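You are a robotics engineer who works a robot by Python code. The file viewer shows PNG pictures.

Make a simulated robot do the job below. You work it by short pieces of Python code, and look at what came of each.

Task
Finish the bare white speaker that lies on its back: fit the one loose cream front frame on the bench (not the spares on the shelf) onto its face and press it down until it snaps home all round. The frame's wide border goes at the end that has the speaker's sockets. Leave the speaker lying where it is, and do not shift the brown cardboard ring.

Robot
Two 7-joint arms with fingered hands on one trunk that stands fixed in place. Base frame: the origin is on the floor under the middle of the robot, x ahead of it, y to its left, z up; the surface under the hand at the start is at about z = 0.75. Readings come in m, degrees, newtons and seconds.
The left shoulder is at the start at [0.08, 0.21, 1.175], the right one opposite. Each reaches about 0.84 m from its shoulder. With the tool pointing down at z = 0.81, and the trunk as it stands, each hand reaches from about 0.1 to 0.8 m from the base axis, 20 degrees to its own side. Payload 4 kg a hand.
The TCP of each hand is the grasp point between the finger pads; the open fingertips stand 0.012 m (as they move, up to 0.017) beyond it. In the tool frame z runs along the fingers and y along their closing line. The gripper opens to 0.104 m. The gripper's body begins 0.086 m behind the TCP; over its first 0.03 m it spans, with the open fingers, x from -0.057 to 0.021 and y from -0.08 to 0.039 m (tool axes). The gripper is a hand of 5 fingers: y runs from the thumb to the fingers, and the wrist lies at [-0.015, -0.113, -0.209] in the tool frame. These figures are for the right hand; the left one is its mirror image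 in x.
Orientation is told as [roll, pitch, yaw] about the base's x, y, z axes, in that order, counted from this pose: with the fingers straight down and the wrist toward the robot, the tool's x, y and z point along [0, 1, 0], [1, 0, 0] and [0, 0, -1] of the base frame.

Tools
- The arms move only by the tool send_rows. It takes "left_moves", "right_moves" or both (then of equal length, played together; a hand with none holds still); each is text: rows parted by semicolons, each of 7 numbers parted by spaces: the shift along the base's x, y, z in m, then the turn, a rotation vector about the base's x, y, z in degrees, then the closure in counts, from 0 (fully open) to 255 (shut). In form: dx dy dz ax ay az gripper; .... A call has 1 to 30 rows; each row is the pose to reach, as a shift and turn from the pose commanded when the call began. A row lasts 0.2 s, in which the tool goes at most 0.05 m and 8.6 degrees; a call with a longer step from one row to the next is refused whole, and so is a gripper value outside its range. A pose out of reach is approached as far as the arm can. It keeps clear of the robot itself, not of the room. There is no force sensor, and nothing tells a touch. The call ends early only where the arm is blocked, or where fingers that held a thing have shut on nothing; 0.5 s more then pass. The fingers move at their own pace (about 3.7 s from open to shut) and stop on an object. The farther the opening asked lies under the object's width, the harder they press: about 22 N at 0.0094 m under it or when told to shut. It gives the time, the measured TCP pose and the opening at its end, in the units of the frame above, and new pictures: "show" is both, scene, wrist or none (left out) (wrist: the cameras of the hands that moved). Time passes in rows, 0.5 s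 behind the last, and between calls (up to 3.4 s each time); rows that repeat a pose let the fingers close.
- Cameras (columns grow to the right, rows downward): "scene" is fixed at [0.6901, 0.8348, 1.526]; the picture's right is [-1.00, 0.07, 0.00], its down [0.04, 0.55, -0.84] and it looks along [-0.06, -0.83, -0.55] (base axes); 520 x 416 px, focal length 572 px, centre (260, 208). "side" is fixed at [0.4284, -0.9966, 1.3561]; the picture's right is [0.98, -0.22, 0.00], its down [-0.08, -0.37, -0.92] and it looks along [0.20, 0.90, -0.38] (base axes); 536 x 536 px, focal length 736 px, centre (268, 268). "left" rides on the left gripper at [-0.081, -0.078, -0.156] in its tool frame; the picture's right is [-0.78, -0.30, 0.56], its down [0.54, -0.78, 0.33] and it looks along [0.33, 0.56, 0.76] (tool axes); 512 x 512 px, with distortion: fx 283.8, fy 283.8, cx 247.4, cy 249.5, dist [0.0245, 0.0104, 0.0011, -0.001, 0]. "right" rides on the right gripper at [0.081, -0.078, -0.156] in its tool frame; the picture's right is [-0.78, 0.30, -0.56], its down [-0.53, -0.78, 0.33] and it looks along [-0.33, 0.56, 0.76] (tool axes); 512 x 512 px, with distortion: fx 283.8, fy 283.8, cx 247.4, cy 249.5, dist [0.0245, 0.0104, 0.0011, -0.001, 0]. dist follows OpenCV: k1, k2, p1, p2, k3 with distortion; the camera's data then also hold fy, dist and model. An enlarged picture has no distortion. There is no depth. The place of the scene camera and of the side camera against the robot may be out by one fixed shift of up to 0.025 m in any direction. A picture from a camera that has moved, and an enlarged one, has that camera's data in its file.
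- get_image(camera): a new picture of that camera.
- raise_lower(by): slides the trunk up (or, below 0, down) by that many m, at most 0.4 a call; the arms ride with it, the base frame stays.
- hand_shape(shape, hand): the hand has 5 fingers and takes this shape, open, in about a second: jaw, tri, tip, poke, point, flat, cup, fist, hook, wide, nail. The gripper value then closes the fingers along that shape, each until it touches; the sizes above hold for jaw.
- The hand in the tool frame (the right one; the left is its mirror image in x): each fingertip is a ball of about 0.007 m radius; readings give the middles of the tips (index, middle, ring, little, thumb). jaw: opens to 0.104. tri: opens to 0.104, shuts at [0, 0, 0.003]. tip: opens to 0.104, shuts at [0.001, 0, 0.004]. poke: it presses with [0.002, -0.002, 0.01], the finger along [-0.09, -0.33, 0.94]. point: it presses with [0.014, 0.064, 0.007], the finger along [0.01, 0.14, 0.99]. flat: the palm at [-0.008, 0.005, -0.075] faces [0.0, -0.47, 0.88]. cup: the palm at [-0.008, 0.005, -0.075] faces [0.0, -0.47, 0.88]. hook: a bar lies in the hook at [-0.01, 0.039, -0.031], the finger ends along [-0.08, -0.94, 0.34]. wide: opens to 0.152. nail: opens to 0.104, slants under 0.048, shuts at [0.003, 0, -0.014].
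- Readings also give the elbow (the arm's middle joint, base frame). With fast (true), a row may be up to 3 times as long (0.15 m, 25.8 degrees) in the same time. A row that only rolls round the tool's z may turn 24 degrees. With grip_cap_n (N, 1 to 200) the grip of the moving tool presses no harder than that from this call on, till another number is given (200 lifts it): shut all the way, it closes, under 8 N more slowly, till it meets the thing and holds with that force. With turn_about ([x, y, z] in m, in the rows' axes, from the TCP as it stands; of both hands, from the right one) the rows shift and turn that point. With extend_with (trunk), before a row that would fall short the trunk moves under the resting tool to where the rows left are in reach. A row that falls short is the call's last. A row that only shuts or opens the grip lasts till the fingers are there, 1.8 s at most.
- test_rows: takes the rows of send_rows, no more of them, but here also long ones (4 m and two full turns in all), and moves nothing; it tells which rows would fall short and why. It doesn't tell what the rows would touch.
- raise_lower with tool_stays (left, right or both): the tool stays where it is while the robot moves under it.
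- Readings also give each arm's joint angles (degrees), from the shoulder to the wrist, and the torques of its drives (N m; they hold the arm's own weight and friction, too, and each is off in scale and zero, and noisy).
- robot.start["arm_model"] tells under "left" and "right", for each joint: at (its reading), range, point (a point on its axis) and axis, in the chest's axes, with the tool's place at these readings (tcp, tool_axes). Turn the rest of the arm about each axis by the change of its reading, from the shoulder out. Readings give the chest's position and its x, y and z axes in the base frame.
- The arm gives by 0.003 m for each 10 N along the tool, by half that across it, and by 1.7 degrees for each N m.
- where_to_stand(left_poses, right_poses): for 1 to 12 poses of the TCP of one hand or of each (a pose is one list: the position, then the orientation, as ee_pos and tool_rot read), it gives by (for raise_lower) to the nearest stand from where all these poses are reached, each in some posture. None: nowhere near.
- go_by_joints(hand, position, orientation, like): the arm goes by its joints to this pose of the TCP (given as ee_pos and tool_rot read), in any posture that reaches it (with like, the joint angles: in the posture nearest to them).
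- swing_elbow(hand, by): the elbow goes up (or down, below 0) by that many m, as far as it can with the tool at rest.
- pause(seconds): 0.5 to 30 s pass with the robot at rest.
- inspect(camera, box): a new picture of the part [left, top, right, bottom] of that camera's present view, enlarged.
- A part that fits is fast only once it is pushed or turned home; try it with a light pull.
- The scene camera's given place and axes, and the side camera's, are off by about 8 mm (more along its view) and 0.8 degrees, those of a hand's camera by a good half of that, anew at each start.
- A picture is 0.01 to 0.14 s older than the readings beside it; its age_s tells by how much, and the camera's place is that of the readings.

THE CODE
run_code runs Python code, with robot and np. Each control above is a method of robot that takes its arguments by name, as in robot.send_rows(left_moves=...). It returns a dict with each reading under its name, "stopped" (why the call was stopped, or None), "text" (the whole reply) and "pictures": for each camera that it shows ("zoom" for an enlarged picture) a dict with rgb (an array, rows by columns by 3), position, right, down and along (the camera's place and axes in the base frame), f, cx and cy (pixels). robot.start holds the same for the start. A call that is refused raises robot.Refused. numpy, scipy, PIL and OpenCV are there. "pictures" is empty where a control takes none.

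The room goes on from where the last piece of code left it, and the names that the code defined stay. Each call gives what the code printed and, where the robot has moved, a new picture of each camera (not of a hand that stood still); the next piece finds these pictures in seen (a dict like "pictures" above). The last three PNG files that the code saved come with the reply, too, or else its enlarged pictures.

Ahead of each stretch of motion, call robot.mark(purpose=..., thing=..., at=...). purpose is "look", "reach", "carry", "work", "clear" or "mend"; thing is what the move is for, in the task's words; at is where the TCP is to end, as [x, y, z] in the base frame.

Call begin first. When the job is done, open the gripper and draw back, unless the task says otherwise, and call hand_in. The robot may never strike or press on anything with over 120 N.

Request:
begin()

```text
The code runs in /workdir/runs/start0.
time_s: 0.0
left_ee_pos: [0.4748, 0.1739, 0.9865]
left_tool_rot: [0.0, 0.1, 0.0]
left_finger_gap: 0.1036
left_shape: jaw
left_fingertips: [[-0.0063, 0.0581, 0.0036], [0.0119, 0.0587, 0.0047], [0.0278, 0.0602, 0.0006], [0.0428, 0.0569, -0.0192], [0.0003, -0.06, 0.0016]]
left_joint angles: [-12.6, 36.4, 9.7, 116.9, -8.2, -115.4, -3.2]
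left_joint torques: [0.62, 8.42, -0.04, 2.55, 0.1, 0.87, 0.06]
left_elbow: [0.2384, 0.1698, 0.9234]
right_ee_pos: [0.5506, -0.2705, 1.0705]
right_tool_rot: [0.1, 0.1, 0.0]
right_finger_gap: 0.1038
right_shape: jaw
right_fingertips: [[0.0061, 0.0582, 0.0034], [-0.0112, 0.0597, 0.0044], [-0.0275, 0.0595, -0.0002], [-0.0434, 0.0571, -0.0185], [0.0001, -0.0585, 0.0016]]
right_joint angles: [27.1, 61.4, -19.9, 94.7, 26.5, -113.1, 8.2]
right_joint torques: [0.54, 10.14, 2.21, 2.61, -0.08, 0.94, 0.04]
right_elbow: [0.3048, -0.3327, 1.0152]
trunk travel left (down, up): [-0.55, 0.29]
chest position: [0.0031, 0.0002, 1.1753]
chest axes: [[1.0, -0.0002, -0.0028], [0.0002, 1.0, 0.0005], [0.0028, -0.0005, 1.0]]
at 0 s; pictures: scene, right, left, side
```

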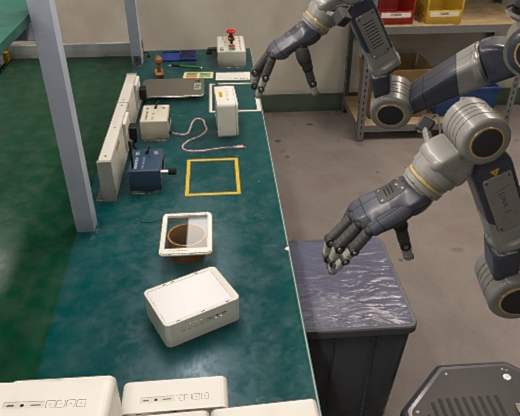

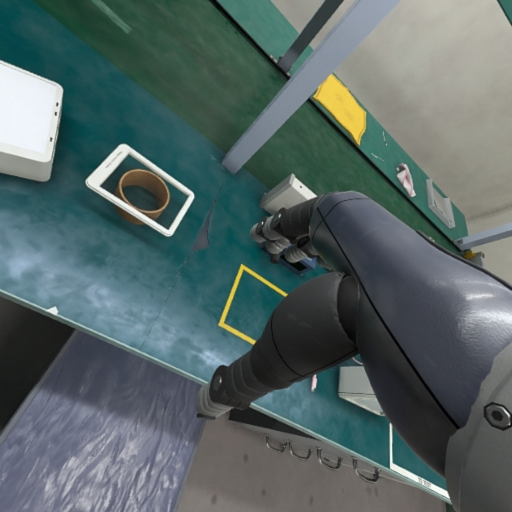

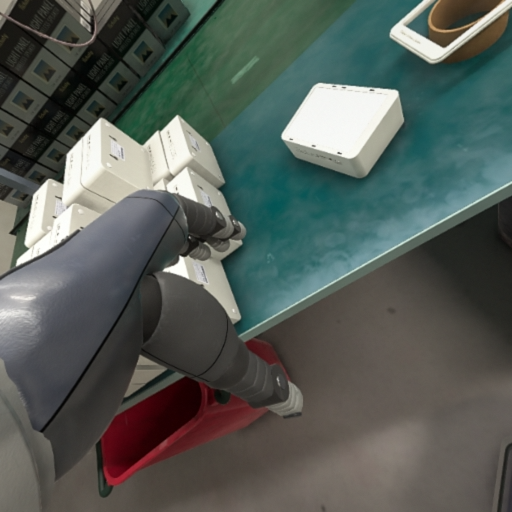

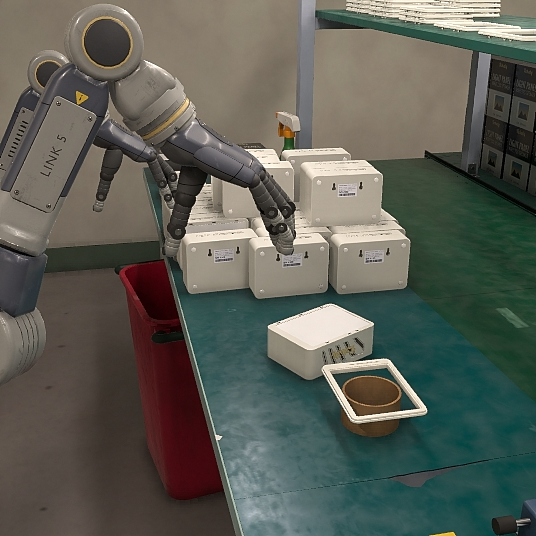

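```python
import numpy as np, cv2, json
from PIL import Image
S=robot.start
print(S.keys())
for k,v in S['pictures'].items():
    print(k,{a:(b if a!='rgb' else b.shape) for a,b in v.items()})
print(S['arm_model'])
Z={}
def insp(name,cam,box):
    r=robot.inspect(camera=cam,box=box)
    p=r['pictures']['zoom']; Z[name]=p
    Image.fromarray(p['rgb']).save(name+'.png')
    print(name,{a:(b if a!='rgb' else b.shape) for a,b in p.items()})
    return p
insp('sc_sp','scene',[135,250,250,365])
insp('sc_fr','scene',[145,195,230,280])
insp('sd_sp','side',[260,285,380,405])
```

```text
dict_keys(['stopped', 'text', 'time_s', 'left_ee_pos', 'left_tool_rot', 'left_finger_gap', 'left_shape', 'left_fingertips', 'left_joint angles', 'left_joint torques', 'left_elbow', 'right_ee_pos', 'right_tool_rot', 'right_finger_gap', 'right_shape', 'right_fingertips', 'right_joint angles', 'right_joint torques', 'right_elbow', 'trunk travel left (down, up)', 'chest position', 'chest axes', 'pictures', 'arm_model'])
scene {'position': array([0.6901, 0.8348, 1.526 ]), 'right': array([-0.9974,  0.0722,  0.    ]), 'down': array([ 0.0395,  0.5461, -0.8368]), 'along': array([-0.0604, -0.8346, -0.5475]), 'f': 571.5, 'cx': 260.0, 'cy': 208.0, 'age_s': 0.096, 'rgb': (416, 520, 3)}
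right {'position': array([ 0.4737, -0.1885,  1.226 ]), 'right': array([ 0.2978, -0.7758,  0.5563]), 'down': array([-0.7774, -0.5353, -0.3303]), 'along': array([ 0.5539, -0.3341, -0.7626]), 'f': 283.8, 'cx': 247.4, 'cy': 249.5, 'fy': 283.8, 'dist': array([ 0.0245,  0.0104,  0.0011, -0.001 ,  0.    ]), 'model': 'radial', 'age_s': 0.092, 'rgb': (512, 512, 3)}
left {'position': array([0.3974, 0.0929, 1.1417]), 'right': array([-0.2967, -0.7758, -0.5568]), 'down': array([-0.7771,  0.5351, -0.3313]), 'along': array([ 0.555 ,  0.3344, -0.7616]), 'f': 283.8, 'cx': 247.4, 'cy': 249.5, 'fy': 283.8, 'dist': array([ 0.0245,  0.0104,  0.0011, -0.001 ,  0.    ]), 'model': 'radial', 'age_s': 0.109, 'rgb': (512, 512, 3)}
side {'position': array([ 0.4284, -0.9966,  1.3561]), 'right': array([ 0.9761, -0.2174,  0.    ]), 'down': array([-0.0827, -0.3716, -0.9247]), 'along': array([ 0.201 ,  0.9026, -0.3807]), 'f': 736.3, 'cx': 268.0, 'cy': 268.0, 'age_s': 0.108, 'rgb': (536, 536, 3)}
{'left': {'at': [-12.6, 36.41, 9.72, 116.92, -8.22, -115.43, -3.24], 'range': [[-107.0, 107.0], [-66.0, 124.0], [-147.0, 147.0], [2.0, 147.0], [-164.0, 164.0], [-115.0, 115.0], [-172.0, 172.0]], 'point': [[0.0766, 0.2107, 0.0702], [0.0768, 0.2106, 0.0002], [0.1291, 0.1989, -0.0721], [0.235, 0.1718, -0.2525], [0.2613, 0.1792, -0.1583], [0.3548, 0.1897, 0.0227], [0.3972, 0.1897, -0.0331]], 'axis': [[-0.0028, 0.0005, 1.0], [-0.2181, -0.9759, -0.0001], [-0.5814, 0.1299, 0.8031], [-0.0826, -0.9915, 0.1005], [-0.4585, -0.0517, -0.8872], [0.0447, -0.9984, 0.0351], [-0.6047, 0.0009, 0.7964]], 'slides': [False, False, False, False, False, False, False], 'tcp': [0.4691, 0.1745, -0.1861], 'tool_axes': [[0.0003, 1.0, -0.0009], [1.0, -0.0003, 0.0037], [0.0037, -0.0009, -1.0]]}, 'right': {'at': [27.1, 61.43, -19.92, 94.65, 26.46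, -113.05, 8.18], 'range': [[-107.0, 107.0], [-66.0, 124.0], [-147.0, 147.0], [2.0, 147.0], [-164.0, 164.0], [-115.0, 115.0], [-172.0, 172.0]], 'point': [[0.0766, -0.2093, 0.0704], [0.0768, -0.2094, 0.0004], [0.1472, -0.2454, -0.0424], [0.3006, -0.3315, -0.1589], [0.3309, -0.3111, -0.0679], [0.4305, -0.2844, 0.1082], [0.4728, -0.2844, 0.0525]], 'axis': [[0.0028, -0.0005, -1.0], [-0.4556, -0.8902, -0.0008], [0.7831, -0.4004, -0.4759], [-0.2842, -0.911, 0.2989], [0.4879, 0.1309, 0.863], [0.1133, -0.9898, 0.0861], [0.6054, 0.0, -0.7959]], 'slides': [False, False, False, False, False, False, False], 'tcp': [0.5449, -0.2694, -0.1005], 'tool_axes': [[-0.0001, 1.0, 0.0], [1.0, 0.0001, 0.0045], [0.0045, 0.0, -1.0]]}}
sc_sp {'position': array([0.6901, 0.8348, 1.526 ]), 'right': array([-0.9974,  0.0722,  0.    ]), 'down': array([ 0.0395,  0.5461, -0.8368]), 'along': array([-0.0604, -0.8346, -0.5475]), 'f': 2067.2, 'cx': 504.2, 'cy': -151.9, 'age_s': 0.096, 'rgb': (416, 520, 3)}
sc_fr {'position': array([0.6901, 0.8348, 1.526 ]), 'right': array([-0.9974,  0.0722,  0.    ]), 'down': array([ 0.0395,  0.5461, -0.8368]), 'along': array([-0.0604, -0.8346, -0.5475]), 'f': 2796.9, 'cx': 614.8, 'cy': 63.6, 'age_s': 0.096, 'rgb': (416, 520, 3)}
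sd_sp {'position': array([ 0.4284, -0.9966,  1.3561]), 'right': array([ 0.9761, -0.2174,  0.    ]), 'down': array([-0.0827, -0.3716, -0.9247]), 'along': array([ 0.201 ,  0.9026, -0.3807]), 'f': 3288.9, 'cx': 35.7, 'cy': -75.9, 'age_s': 0.108, 'rgb': (536, 536, 3)}
at 0 s; pictures: sc_sp.png, sc_fr.png, sd_sp.png
```

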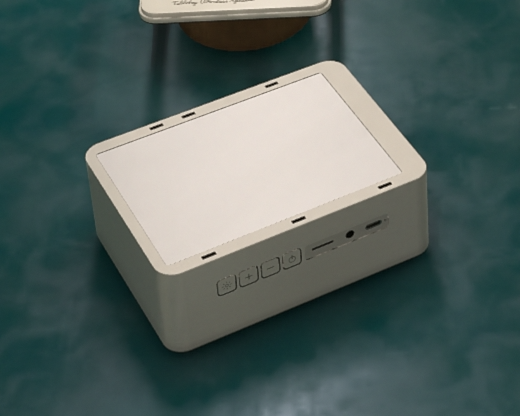

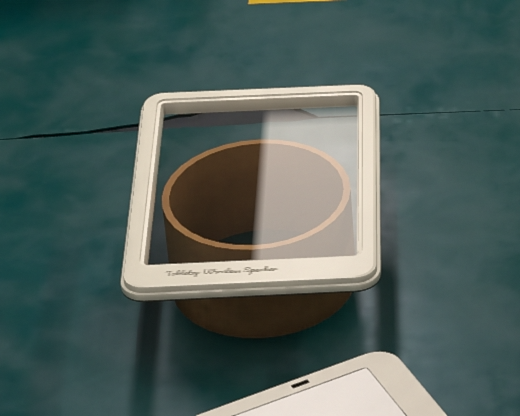

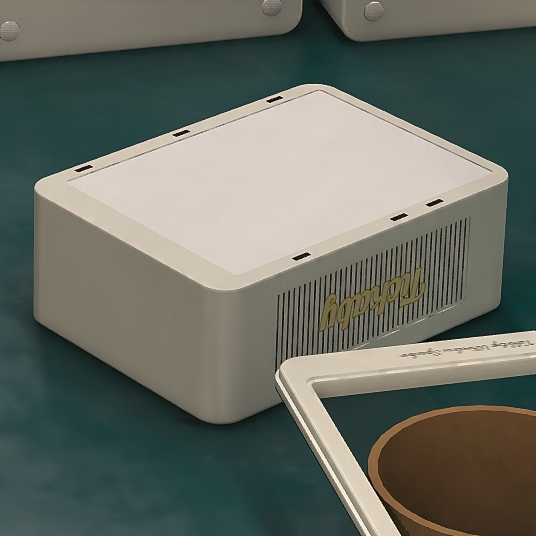

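```python
insp('sd_fr','side',[312,335,437,460])
insp('r_fr','right',[75,125,205,255])
insp('l_sp','left',[270,60,410,200])
```

```text
sd_fr {'position': array([ 0.4284, -0.9966,  1.3561]), 'right': array([ 0.9761, -0.2174,  0.    ]), 'down': array([-0.0827, -0.3716, -0.9247]), 'along': array([ 0.201 ,  0.9026, -0.3807]), 'f': 3157.4, 'cx': -188.7, 'cy': -287.3, 'age_s': 0.108, 'rgb': (536, 536, 3)}
r_fr {'position': array([ 0.4737, -0.1885,  1.226 ]), 'right': array([ 0.2978, -0.7758,  0.5563]), 'down': array([-0.7774, -0.5353, -0.3303]), 'along': array([ 0.5539, -0.3341, -0.7626]), 'f': 1122.2, 'cx': 676.1, 'cy': 490.1, 'age_s': 0.092, 'rgb': (512, 512, 3)}
l_sp {'position': array([0.3974, 0.0929, 1.1417]), 'right': array([-0.2967, -0.7758, -0.5568]), 'down': array([-0.7771,  0.5351, -0.3313]), 'along': array([ 0.555 ,  0.3344, -0.7616]), 'f': 1046.3, 'cx': -83.1, 'cy': 692.3, 'age_s': 0.109, 'rgb': (512, 512, 3)}
at 0 s; pictures: sd_fr.png, r_fr.png, l_sp.png
```

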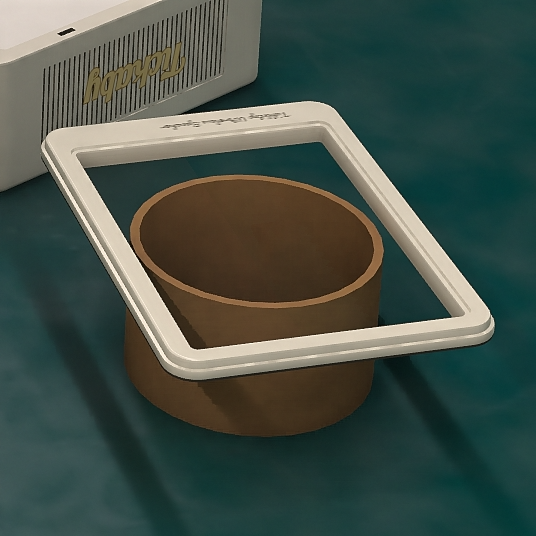

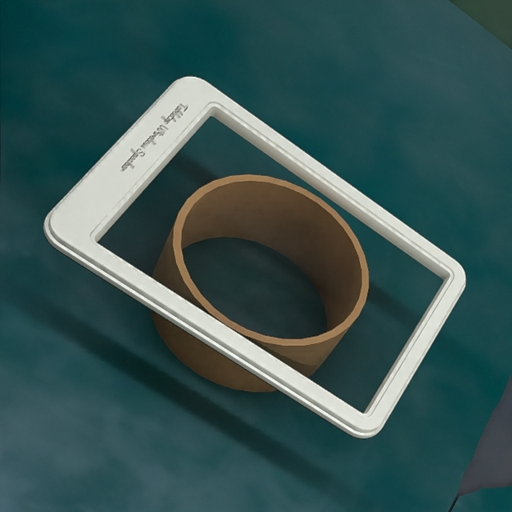

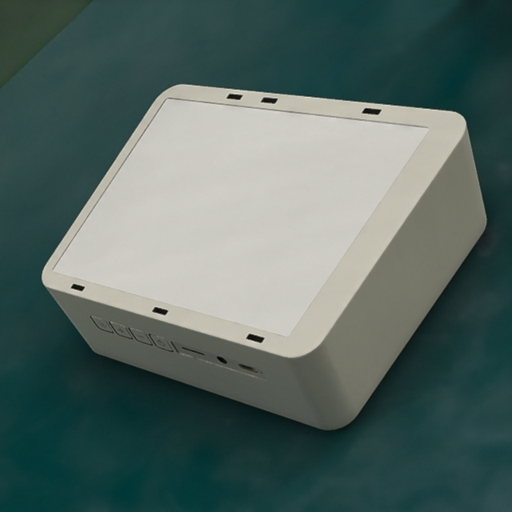

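```python
insp('l_fr','left',[382,0,512,130])
insp('r_sp','right',[0,55,130,185])
insp('sc_all','scene',[100,180,300,380])
```

```text
l_fr {'position': array([0.3974, 0.0929, 1.1417]), 'right': array([-0.2967, -0.7758, -0.5568]), 'down': array([-0.7771,  0.5351, -0.3313]), 'along': array([ 0.555 ,  0.3344, -0.7616]), 'f': 1148.8, 'cx': -529.0, 'cy': 982.0, 'age_s': 0.109, 'rgb': (512, 512, 3)}
r_sp {'position': array([ 0.4737, -0.1885,  1.226 ]), 'right': array([ 0.2978, -0.7758,  0.5563]), 'down': array([-0.7774, -0.5353, -0.3303]), 'along': array([ 0.5539, -0.3341, -0.7626]), 'f': 1135.0, 'cx': 967.6, 'cy': 764.3, 'age_s': 0.092, 'rgb': (512, 512, 3)}
sc_all {'position': array([0.6901, 0.8348, 1.526 ]), 'right': array([-0.9974,  0.0722,  0.    ]), 'down': array([ 0.0395,  0.5461, -0.8368]), 'along': array([-0.0604, -0.8346, -0.5475]), 'f': 1188.7, 'cx': 384.8, 'cy': 58.2, 'age_s': 0.096, 'rgb': (416, 520, 3)}
at 0 s; pictures: l_fr.png, r_sp.png, sc_all.png
```

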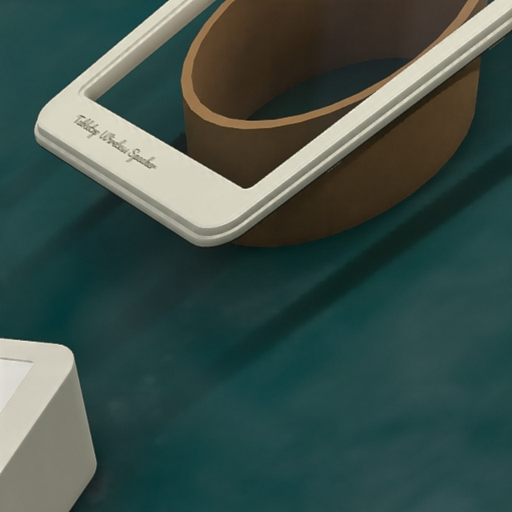

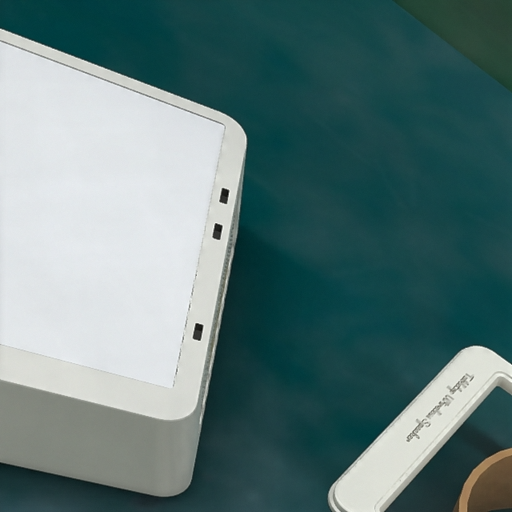

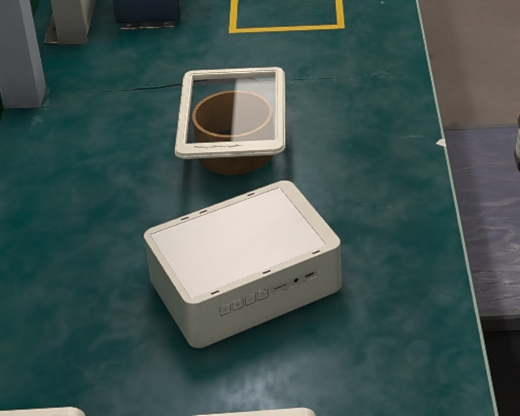

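```python
from scipy.optimize import least_squares
from scipy.spatial.transform import Rotation as Rot
np.set_printoptions(precision=4,suppress=True,linewidth=160)
def ray(p,uv):
    d=p['right']*(uv[0]-p['cx'])/p['f']+p['down']*(uv[1]-p['cy'])/p['f']+p['along']
    return p['position'],d/np.linalg.norm(d)
def tri(obs):
    A=np.zeros((3,3));b=np.zeros(3)
    for n,uv in obs.items():
        o,d=ray(Z[n],uv);M=np.eye(3)-np.outer(d,d);A+=M;b+=M@o
    x=np.linalg.solve(A,b)
    res=[np.linalg.norm(np.cross(x-ray(Z[n],uv)[0],ray(Z[n],uv)[1])) for n,uv in obs.items()]
    return x,np.array(res)
F={'A':dict(sc_sp=(96,154),sd_sp=(492,172),l_sp=(168,98),r_sp=(224,124)),
'B':dict(sc_sp=(322,73),sd_sp=(234,276),l_sp=(428,127),r_sp=(173,388)),
'C':dict(sc_sp=(402,173),sd_sp=(67,182),l_sp=(289,336)),
'D':dict(sc_sp=(168,265),sd_sp=(321,90),l_sp=(52,270)),
's1':dict(sc_sp=(156,126),sd_sp=(434,203),l_sp=(234,96),r_sp=(224,195)),
's2':dict(sc_sp=(188,116),sd_sp=(399,217),l_sp=(269,100),r_sp=(217,231)),
's3':dict(sc_sp=(271,84),sd_sp=(302,257),l_sp=(372,111),r_sp=(198,332)),
's4':dict(sc_sp=(208,256),sd_sp=(275,99),l_sp=(78,287)),
's5':dict(sc_sp=(298,219),sd_sp=(181,133),l_sp=(160,311)),
's6':dict(sc_sp=(385,185),sd_sp=(84,168),l_sp=(255,339)),
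'f_wn':dict(sc_fr=(361,255),sd_fr=(74,152),r_fr=(95,240),l_fr=(247,189)),
'f_wf':dict(sc_fr=(145,264),sd_fr=(324,125),r_fr=(213,107),l_fr=(82,93)),
'f_nn':dict(sc_fr=(358,95),sd_fr=(192,349),r_fr=(365,414)),
'f_nf':dict(sc_fr=(163,102),sd_fr=(466,315),r_fr=(450,273)),
}
for k,v in F.items():
    x,r=tri(v);print(k,x,r)
```

```text
A [0.8317 0.0219 0.8113] [0.0099 0.0048 0.0023 0.0051]
B [ 0.7173 -0.035   0.8126] [0.0085 0.0047 0.0007 0.0039]
C [0.6779 0.0456 0.8125] [0.0072 0.0056 0.0024]
D [0.7923 0.1029 0.8118] [0.0072 0.0058 0.0026]
s1 [0.8026 0.0027 0.8118] [0.0097 0.0046 0.0016 0.0051]
s2 [ 0.7867 -0.0052  0.8116] [0.0094 0.0046 0.0018 0.005 ]
s3 [ 0.7437 -0.027   0.8122] [0.0095 0.0043 0.0015 0.0048]
s4 [0.7728 0.098  0.8119] [0.0077 0.0063 0.003 ]
s5 [0.7296 0.0763 0.8125] [0.0078 0.0062 0.0026]
s6 [0.6865 0.055  0.8129] [0.0074 0.0057 0.0025]
f_wn [ 0.7209 -0.1094  0.8125] [0.0082 0.0039 0.0041 0.0007]
f_wf [ 0.8101 -0.1092  0.8113] [0.0096 0.0035 0.0063 0.0013]
f_nn [ 0.7221 -0.2281  0.8124] [0.0092 0.004  0.0054]
f_nf [ 0.8108 -0.2279  0.8117] [0.0094 0.0033 0.0063]
at 0 s; pictures: none, as the robot has not moved
```

```python
insp('sd_shelf','side',[400,0,500,60])
insp('sd_hand','side',[90,70,310,290])
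insp('sc_hand','scene',[305,105,485,285])
```

```text
sd_shelf {'position': array([ 0.4284, -0.9966,  1.3561]), 'right': array([ 0.9761, -0.2174,  0.    ]), 'down': array([-0.0827, -0.3716, -0.9247]), 'along': array([ 0.201 ,  0.9026, -0.3807]), 'f': 3946.7, 'cx': -707.5, 'cy': 1436.5, 'age_s': 0.108, 'rgb': (536, 536, 3)}
sd_hand {'position': array([ 0.4284, -0.9966,  1.3561]), 'right': array([ 0.9761, -0.2174,  0.    ]), 'down': array([-0.0827, -0.3716, -0.9247]), 'along': array([ 0.201 ,  0.9026, -0.3807]), 'f': 1794.0, 'cx': 433.7, 'cy': 482.4, 'age_s': 0.108, 'rgb': (536, 536, 3)}
sc_hand {'position': array([0.6901, 0.8348, 1.526 ]), 'right': array([-0.9974,  0.0722,  0.    ]), 'down': array([ 0.0395,  0.5461, -0.8368]), 'along': array([-0.0604, -0.8346, -0.5475]), 'f': 1320.7, 'cx': -52.0, 'cy': 238.0, 'age_s': 0.096, 'rgb': (416, 520, 3)}
at 0 s; pictures: sd_shelf.png, sd_hand.png, sc_hand.png
```

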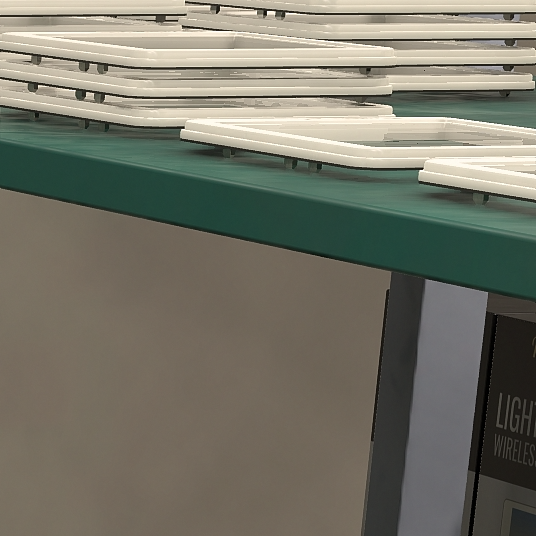

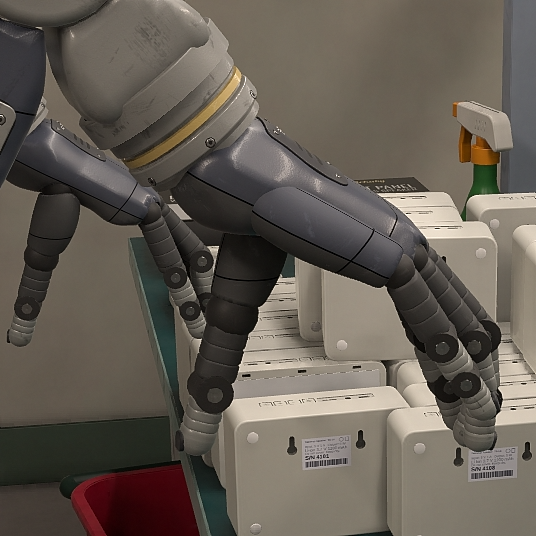

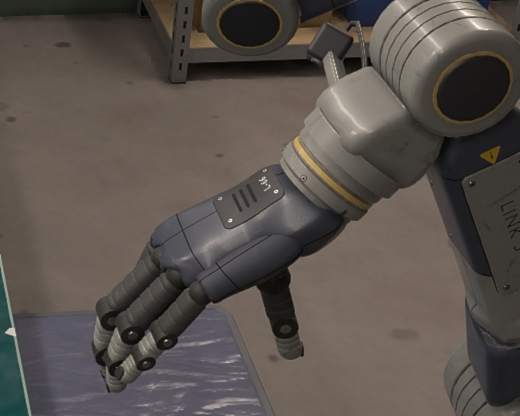

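```python
insp('sd_fr1','side',[340,395,385,440])
insp('l_fr1','left',[410,30,460,80])
insp('sc_fr1','scene',[185,230,220,265])
```

```text
sd_fr1 {'position': array([ 0.4284, -0.9966,  1.3561]), 'right': array([ 0.9761, -0.2174,  0.    ]), 'down': array([-0.0827, -0.3716, -0.9247]), 'along': array([ 0.201 ,  0.9026, -0.3807]), 'f': 8770.4, 'cx': -857.6, 'cy': -1512.7, 'age_s': 0.108, 'rgb': (536, 536, 3)}
l_fr1 {'position': array([0.3974, 0.0929, 1.1417]), 'right': array([-0.2967, -0.7758, -0.5568]), 'down': array([-0.7771,  0.5351, -0.3313]), 'along': array([ 0.555 ,  0.3344, -0.7616]), 'f': 2982.6, 'cx': -1667.1, 'cy': 2249.9, 'age_s': 0.109, 'rgb': (512, 512, 3)}
sc_fr1 {'position': array([0.6901, 0.8348, 1.526 ]), 'right': array([-0.9974,  0.0722,  0.    ]), 'down': array([ 0.0395,  0.5461, -0.8368]), 'along': array([-0.0604, -0.8346, -0.5475]), 'f': 6792.4, 'cx': 943.4, 'cy': -261.5, 'age_s': 0.096, 'rgb': (416, 520, 3)}
at 0 s; pictures: sd_fr1.png, l_fr1.png, sc_fr1.png
```

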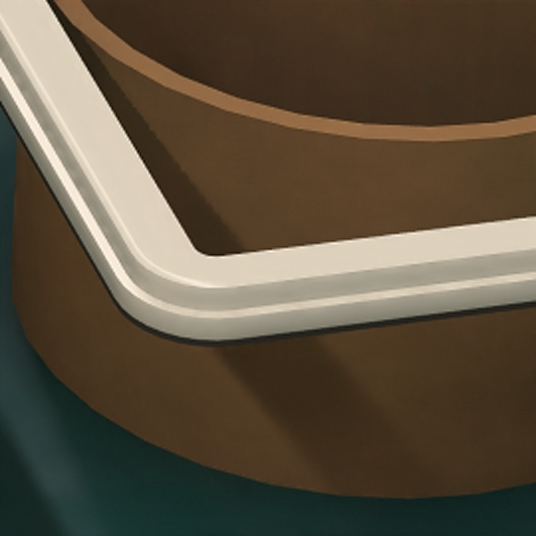

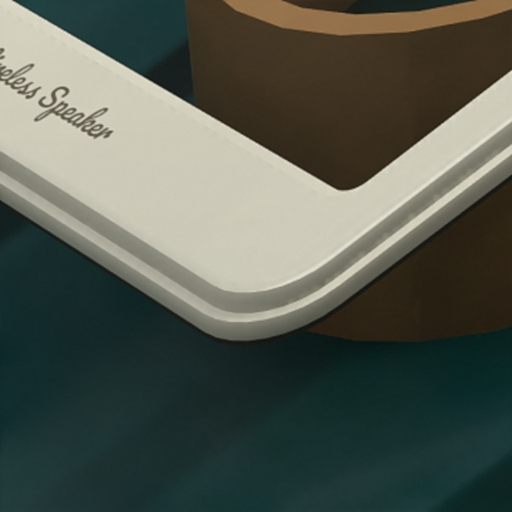

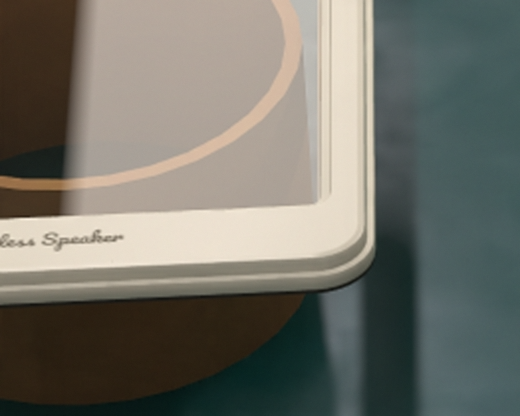

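```python
def camof(n): return {'sc':'scene','sd':'side','l':'left','r':'right'}[n.split('_')[0]]
CAMS=['scene','side','left','right']
def Rcam(p):
    R=np.stack([p['right'],p['down'],p['along']],1)
    U,_,Vt=np.linalg.svd(R);return U@Vt
def pose(p,c):
    R=Rcam(p)
    return p['position']+R@c[:3], R@Rot.from_rotvec(c[3:]).as_matrix()
def proj(p,c,X):
    o,R=pose(p,c); Y=(np.atleast_2d(X)-o)@R
    xy=Y[:,:2]/Y[:,2:]
    if 'dist' in p:
        k1,k2,p1,p2,k3=p['dist'];x,y=xy.T;r2=x*x+y*y;g=1+k1*r2+k2*r2**2
        xy=np.stack([x*g+2*p1*x*y+p2*(r2+2*x*x),y*g+p1*(r2+2*y*y)+2*p2*x*y],1)
    return xy*p['f']+np.array([p['cx'],p['cy']])
keys=list(F)
x0=np.concatenate([np.zeros(24+3)]+[tri(F[k])[0] for k in keys])
def res(x):
    C={c:x[6*i:6*i+6] for i,c in enumerate(CAMS)};sh=x[24:27];P=x[27:].reshape(-1,3);r=[]
    for k,X in zip(keys,P):
        for n,uv in F[k].items(): r+=list((proj(Z[n],C[camof(n)],X)[0]-uv)/(3 if k[0]=='f' else 1))
    for c in CAMS:
        if c in('scene','side'):
            r+=list((C[c][:3]-Rcam(S['pictures'][c]).T@sh)/np.array([.005,.005,.009]))+list(C[c][3:]/np.radians(.5))
        else: r+=list(C[c][:3]/.003)+list(C[c][3:]/np.radians(.3))
    r+=list(sh/.01)
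    r+=list((P[:10,2]-P[:10,2].mean())/.0003)
    return np.array(r)
s=least_squares(res,x0,x_scale=.01)
print(s.cost)
C={c:s.x[6*i:6*i+6] for i,c in enumerate(CAMS)}
for c in CAMS: print(c,C[c][:3],np.degrees(C[c][3:]))
print(s.x[24:27])
P=dict(zip(keys,s.x[27:].reshape(-1,3)))
for k in keys: print(k,P[k])
```

```text
14.509419095989271
scene [0.0039 0.0067 0.01  ] [-0.0579  0.1342 -0.0539]
side [0.0017 0.0092 0.002 ] [ 0.1542  0.1847 -0.2136]
left [-0.0005  0.0009  0.0006] [-0.1486 -0.1435  0.2884]
right [ 0.0014 -0.0002 -0.0005] [0.0123 0.2692 0.0835]
[-0.0013 -0.0022 -0.0083]
A [0.833  0.0218 0.8064]
B [ 0.719  -0.0349  0.8064]
C [0.6783 0.0466 0.8063]
D [0.7925 0.1037 0.8063]
s1 [0.8041 0.0027 0.8064]
s2 [ 0.7881 -0.0052  0.8063]
s3 [ 0.7452 -0.0269  0.8064]
s4 [0.773  0.0989 0.8063]
s5 [0.7299 0.0774 0.8065]
s6 [0.687  0.0562 0.8065]
f_wn [ 0.7225 -0.1098  0.8062]
f_wf [ 0.8115 -0.1099  0.8056]
f_nn [ 0.723 -0.23   0.806]
f_nf [ 0.8116 -0.2303  0.806 ]
at 0 s; pictures: none, as the robot has not moved
```

```python
R0=np.array([[0,1,0],[1,0,0],[0,0,-1.]]).T
def Rtool(rpy): return Rot.from_euler('xyz',rpy,degrees=True).as_matrix()@R0
def rpy_of(R): return Rot.from_matrix(R@R0.T).as_euler('xyz',degrees=True)
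def tips(r,h): return np.array(r[h+'_ee_pos'])+np.array(r[h+'_fingertips'])@Rtool(r[h+'_tool_rot']).T
def insp(name,cam,box,save=True):
    r=robot.inspect(camera=cam,box=[int(b) for b in box])
    p=r['pictures']['zoom']; Z[name]=p
    if save: Image.fromarray(p['rgb']).save(name+'.png')
    return p
def drawballs(n,X,img=None,rad=.007):
    p=Z[n];c=C[camof(n)]
    img=p['rgb'].copy() if img is None else img
    o,R=pose(p,c)
    for x in X:
        d=x-o;d/=np.linalg.norm(d);a=np.cross(d,[0,0,1.]);a/=np.linalg.norm(a);b=np.cross(d,a)
        t=np.linspace(0,2*np.pi,40)[:,None]
        uv=proj(p,c,x+rad*(np.cos(t)*a+np.sin(t)*b))
        cv2.polylines(img,[np.round(uv*16).astype(np.int32)],True,(255,0,0),1,cv2.LINE_AA,4)
    return img
def montage(ims,cols,name):
    h=max(i.shape[0] for i in ims);w=max(i.shape[1] for i in ims);rows=-(-len(ims)//cols)
    M=np.zeros((h*rows,w*cols,3),np.uint8)
    for k,i in enumerate(ims): M[k//cols*h:k//cols*h+i.shape[0],k%cols*w:k%cols*w+i.shape[1]]=i
    Image.fromarray(M).save(name)
insp('sc_tl','scene',[315,200,425,290],0);insp('sc_tr','scene',[240,45,330,117],0)
insp('sd_tr','side',[160,160,305,305],0);insp('sd_tl','side',[85,150,190,255],0)
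insp('r_t','right',[130,200,360,430],0);insp('l_t','left',[130,200,360,430],0)
T=np.vstack([tips(S,'left'),tips(S,'right')])
montage([drawballs(n,T) for n in ['sc_tl','sc_tr','sd_tr','sd_tl']],2,'m1.png')
montage([drawballs('r_t',T[5:]),drawballs('l_t',T[:5])],2,'m2.png')
```

```text
at 0 s; pictures: m1.png, m2.png
```

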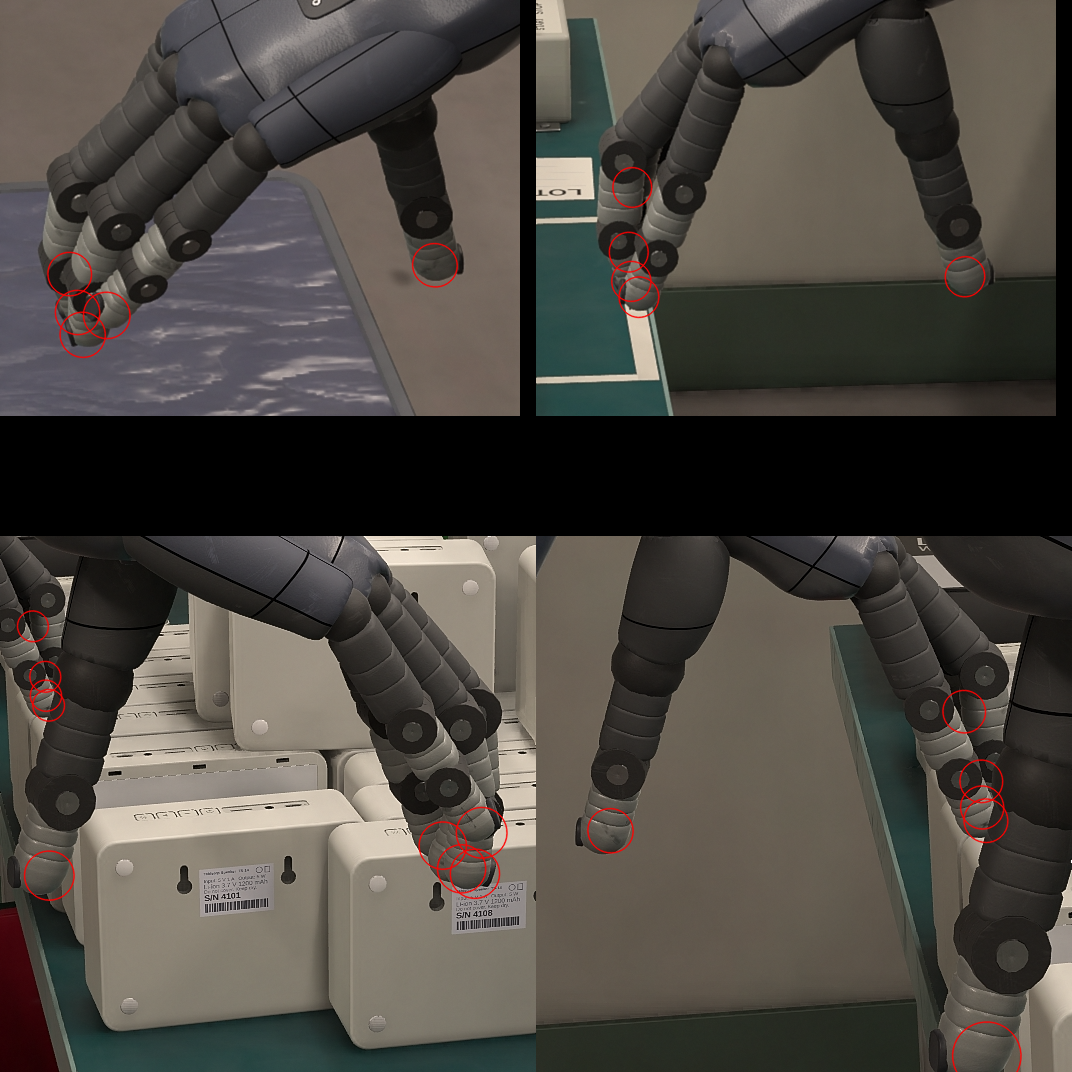

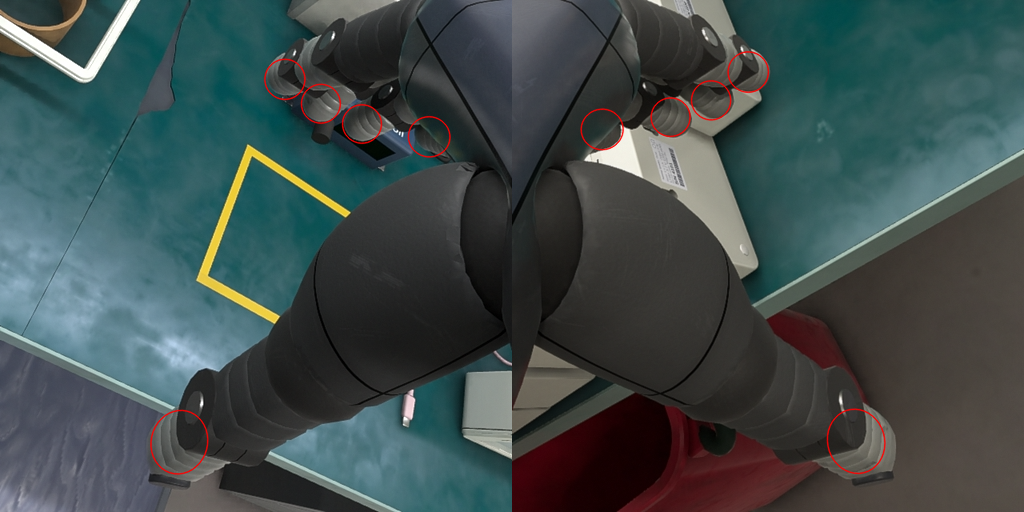

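```python
def Tz(x,y,z,yaw):
    T=np.eye(4);T[:3,:3]=Rot.from_euler('z',yaw,degrees=True).as_matrix();T[:3,3]=[x,y,z];return T
def ap(T,X): return np.atleast_2d(X)@T[:3,:3].T+T[:3,3]
def rect(n,T,hx=.09,hy=.07,s=4000,z=0,grid=True):
    u,v=np.meshgrid(np.arange(-hx,hx,1/s),np.arange(hy,-hy,-1/s))
    X=ap(T,np.stack([u.ravel(),v.ravel(),np.full(u.size,z)],1))
    uv=proj(Z[n],C[camof(n)],X).reshape(*u.shape,2).astype(np.float32)
    im=cv2.remap(Z[n]['rgb'],uv[...,0],uv[...,1],cv2.INTER_CUBIC)
    if grid:
        for a in np.arange(-.08,.081,.01):
            for b in np.arange(-.06,.061,.01):
                cv2.circle(im,(int(round((a+hx)*s)),int(round((hy-b)*s))),1,(255,0,0),-1)
    return im
pc=(P['A']+P['B']+P['C']+P['D'])/4;d=(P['B']+P['C']-P['A']-P['D']);yaw=np.degrees(np.arctan2(d[1],d[0]));d/=np.linalg.norm(d)
Ts=Tz(*(pc+d*.0035),yaw);print(Ts,yaw)
fc=(P['f_wn']+P['f_wf']+P['f_nn']+P['f_nf'])/4
Tf=Tz(*(fc+[0,.005,0]),90.1)
montage([rect(n,Ts) for n in ['sc_sp','sd_sp','l_sp','r_sp']],2,'m1.png')
montage([rect(n,Tf) for n in ['sc_fr','sd_fr','l_fr','r_fr']],2,'m2.png')
for k in keys[:10]: print(k,ap(np.linalg.inv(Ts),P[k]))
```

```text
[[-0.895   0.4461  0.      0.7526]
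 [-0.4461 -0.895  -0.      0.0327]
 [-0.      0.      1.      0.8064]
 [ 0.      0.      0.      1.    ]] -153.5045365823803
A [[-0.0672  0.0457  0.    ]]
B [[0.0602 0.0456 0.0001]]
C [[ 0.0603 -0.0456 -0.0001]]
D [[-0.0673 -0.0457 -0.    ]]
s1 [[-0.0327  0.0499  0.0001]]
s2 [[-0.0149  0.0498 -0.    ]]
s3 [[0.0332 0.0501 0.    ]]
s4 [[-0.0478 -0.0501 -0.    ]]
s5 [[ 0.0004 -0.0501  0.0001]]
s6 [[ 0.0483 -0.0502  0.0001]]
at 0 s; pictures: m1.png, m2.png
```

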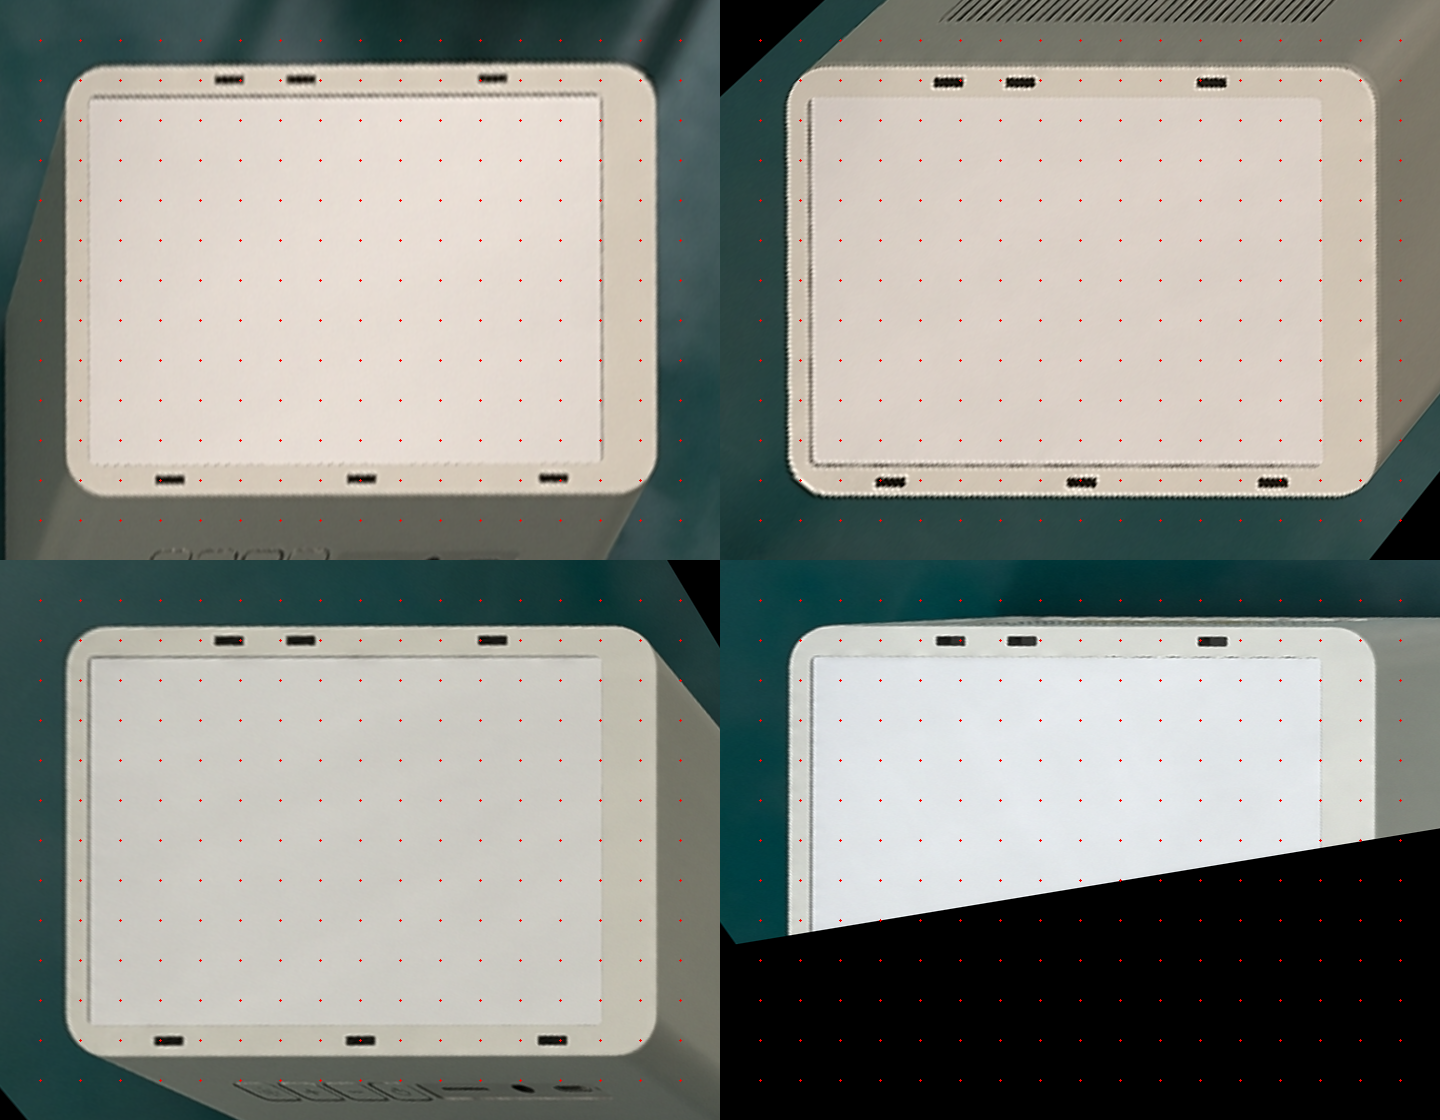

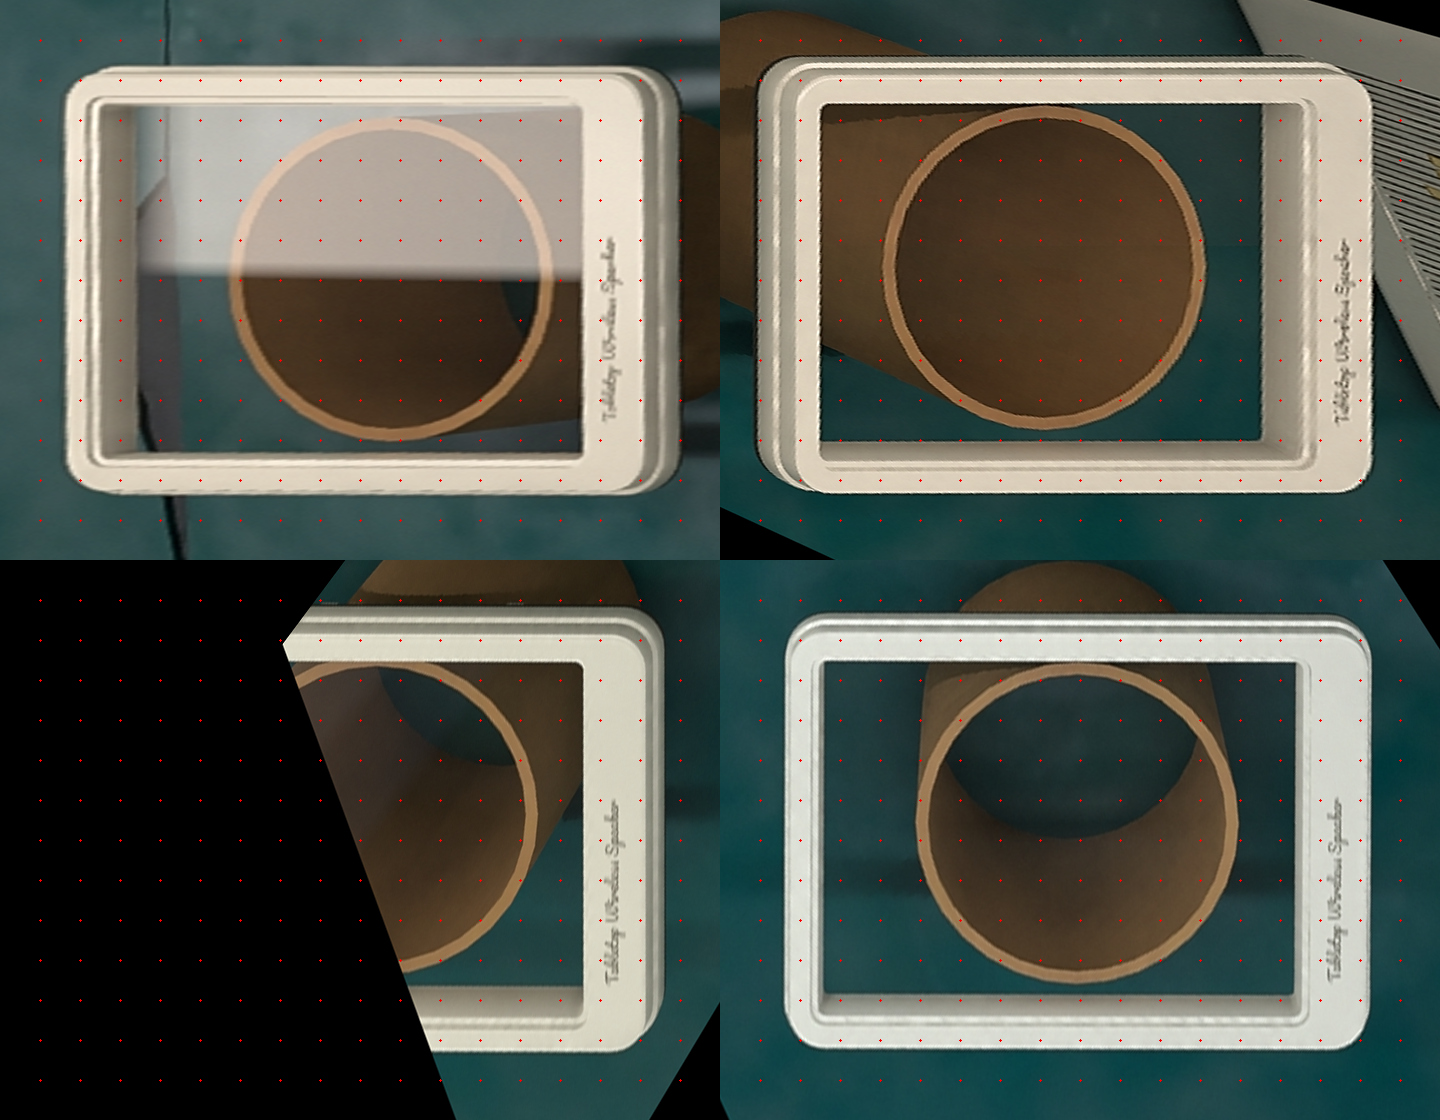

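```python
Ts=Ts@Tz(.0002,-.0002,0,0); Tf=Tf@Tz(-.0005,-.0005,0,0)
print(Ts[:3,3],Tf[:3,3])
AM=S['arm_model']
def fk(h,q,st=None,dz=0,full=False):
    st=st or S;m=AM[h];T=np.eye(4);pts=[];axs=[]
    for i in range(7):
        a=np.array(m['axis'][i]);a=a/np.linalg.norm(a);p=np.array(m['point'][i])
        pts.append(ap(T,p)[0]);axs.append(T[:3,:3]@a)
        A=np.eye(4);A[:3,:3]=Rot.from_rotvec(a*np.radians(q[i]-m['at'][i])).as_matrix();A[:3,3]=p-A[:3,:3]@p;T=T@A
    E=np.eye(4);U,_,Vt=np.linalg.svd(np.array(m['tool_axes']).T);E[:3,:3]=U@Vt;E[:3,3]=m['tcp']
    B=np.eye(4);B[:3,:3]=np.array(st['chest axes']).T;B[:3,3]=np.array(st['chest position'])+[0,0,dz]
    if full: return B@T@E,ap(B,np.array(pts)),np.array(axs)@B[:3,:3].T
    return B@T@E
T,pts,_=fk('right',S['right_joint angles'],full=True);print(T,pts)
WR=ap(np.linalg.inv(T),pts[5])[0];SH=pts[1];print(WR,SH)
def Tp(pos,rpy):
    T=np.eye(4);T[:3,:3]=Rtool(rpy);T[:3,3]=pos;return T
def grasp(d,t,psi,th=0,thumb=np.array([0,-.0605,.002]),idx=np.array([.006,.0605,.003]),zc=-.004):
    # tool pose in the frame's coordinates (origin on its top face, u to the wide end)
    Rb=np.array([[1,0,0],[0,-1,0],[0,0,-1.]])
    R=Rot.from_euler('z',psi,degrees=True).as_matrix()@Rot.from_euler('x',-th,degrees=True).as_matrix()@Rot.from_euler('y',t,degrees=True).as_matrix()@Rb
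    G=np.eye(4);G[:3,:3]=R;G[:3,3]=np.array([d,0,zc])-R@(thumb+idx)/2
    return G
Tgoal=Ts@Tz(0,0,.0075,0)
for d in(.02,.035,.05):
  for t in(35,40,45,50):
    for psi in(0,5,10):
      for th in (2,6):
        G=grasp(d,t,psi,th)
        a=np.linalg.norm((ap(Tf@G,WR)[0]-SH)[:2]);b=np.linalg.norm((ap(Tgoal@G,WR)[0]-SH)[:2])
        if max(a,b)<.597: print(d,t,psi,th,round(a,4),round(b,4),'cam',ap(G,[.081,-.078,-.156])[0],'tips',ap(G,np.array([[0,-.0605,.002],[.006,.0605,.003],[-.011,.0605,.004]]))[:,[0,2]].ravel())
```

```text
[0.7523 0.0328 0.8064] [ 0.7677 -0.1655  0.806 ]
[[-0.0002  1.      0.0012  0.5474]
 [ 1.      0.0002  0.0012 -0.2691]
 [ 0.0012  0.0012 -1.      1.073 ]
 [ 0.      0.      0.      1.    ]] [[ 0.0799 -0.2092  1.2454]
 [ 0.0799 -0.2092  1.1754]
 [ 0.1501 -0.2452  1.1323]
 [ 0.3031 -0.3312  1.0153]
 [ 0.3336 -0.3109  1.1062]
 [ 0.4336 -0.2844  1.2821]
 [ 0.4758 -0.2843  1.2263]]
[-0.015  -0.1135 -0.2092] [ 0.0799 -0.2092  1.1754]
0.02 45 0 6 0.5927 0.5925 cam [0.1872 0.0835 0.0445] tips [ 0.0182 -0.0079  0.0218 -0.0001  0.009   0.0111]
0.02 50 5 2 0.5922 0.5905 cam [0.184  0.0941 0.0354] tips [ 0.0132 -0.0035  0.0268 -0.0045  0.0151  0.0079]
0.02 50 5 6 0.5826 0.5949 cam [0.1838 0.0966 0.0297] tips [ 0.0132 -0.0077  0.0268 -0.0003  0.015   0.012 ]
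0.035 40 0 6 0.5916 0.5926 cam [0.1966 0.085  0.0587] tips [ 0.033  -0.008   0.037   0.      0.0233  0.0101]
0.035 45 5 2 0.5934 0.5889 cam [0.1946 0.0942 0.0502] tips [ 0.028  -0.0036  0.042  -0.0044  0.0293  0.0069]
0.035 45 5 6 0.583 0.5938 cam [0.1943 0.0978 0.0445] tips [ 0.028  -0.0079  0.042  -0.0001  0.0292  0.0111]
0.035 50 5 6 0.588 0.5811 cam [0.1988 0.0966 0.0297] tips [ 0.0282 -0.0077  0.0418 -0.0003  0.03    0.012 ]
0.035 50 10 2 0.5823 0.592 cam [0.1902 0.108  0.0354] tips [ 0.023  -0.0035  0.047  -0.0045  0.0354  0.0079]
0.05 35 0 6 0.5905 0.5936 cam [0.2048 0.0865 0.0725] tips [ 0.0478 -0.0082  0.0522  0.0002  0.0377  0.0091]
0.05 40 0 6 0.5969 0.5787 cam [0.2116 0.085  0.0587] tips [ 0.048  -0.008   0.052   0.      0.0383  0.0101]
0.05 40 5 2 0.5943 0.5883 cam [0.204  0.0942 0.0645] tips [ 0.0428 -0.0038  0.0572 -0.0042  0.0436  0.006 ]
0.05 40 5 6 0.5832 0.5935 cam [0.2036 0.0988 0.0587] tips [ 0.0428 -0.008   0.0572  0.      0.0435  0.0101]
0.05 45 5 6 0.5884 0.5799 cam [0.2093 0.0978 0.0445] tips [ 0.043  -0.0079  0.057  -0.0001  0.0442  0.0111]
0.05 45 10 2 0.5846 0.5899 cam [0.2008 0.1078 0.0502] tips [ 0.0377 -0.0036  0.0623 -0.0044  0.0497  0.0069]
0.05 45 10 6 0.5741 0.5958 cam [0.2002 0.1113 0.0445] tips [ 0.0378 -0.0079  0.0622 -0.0001  0.0495  0.0111]
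0.05 50 5 6 0.5937 0.5673 cam [0.2138 0.0966 0.0297] tips [ 0.0432 -0.0077  0.0568 -0.0003  0.045   0.012 ]
0.05 50 10 2 0.5877 0.5782 cam [0.2052 0.108  0.0354] tips [ 0.038  -0.0035  0.062  -0.0045  0.0504  0.0079]
0.05 50 10 6 0.5781 0.5837 cam [0.2047 0.1105 0.0297] tips [ 0.038  -0.0077  0.062  -0.0003  0.0503  0.012 ]
at 0 s; pictures: none, as the robot has not moved
```

```python
def p6(T): return [float(v) for v in np.r_[T[:3,3],rpy_of(T[:3,:3])]]
def up(T,h):
    T=T.copy();T[2,3]+=h;return T
for g in [(.035,45,5,2),(.035,48,8,2),(.035,50,10,2),(.035,40,0,2),(.035,42,2,2),(.05,50,10,6),(.03,47,6,3),(.035,36,0,2)]:
    G=grasp(*g)
    a=np.linalg.norm((ap(Tf@G,WR)[0]-SH)[:2]);b=np.linalg.norm((ap(Tgoal@G,WR)[0]-SH)[:2])
    r=robot.where_to_stand(right_poses=[p6(Tf@G),p6(up(Tf@G,.03)),p6(up(Tgoal@G,.02)),p6(Tgoal@G)])
    print(g,round(a,4),round(b,4),r['text'])
```

```text
(0.035, 45, 5, 2) 0.5934 0.5889 by: None
(0.035, 48, 8, 2) 0.5869 0.5905 by: None
(0.035, 50, 10, 2) 0.5823 0.592 by: None
(0.035, 40, 0, 2) 0.6025 0.5885 by: None
(0.035, 42, 2, 2) 0.5991 0.5884 by: None
(0.05, 50, 10, 6) 0.5781 0.5837 by: None
(0.03, 47, 6, 3) 0.5878 0.5927 by: None
(0.035, 36, 0, 2) 0.5983 0.6003 by: None
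at 0 s; pictures: scene, side
```

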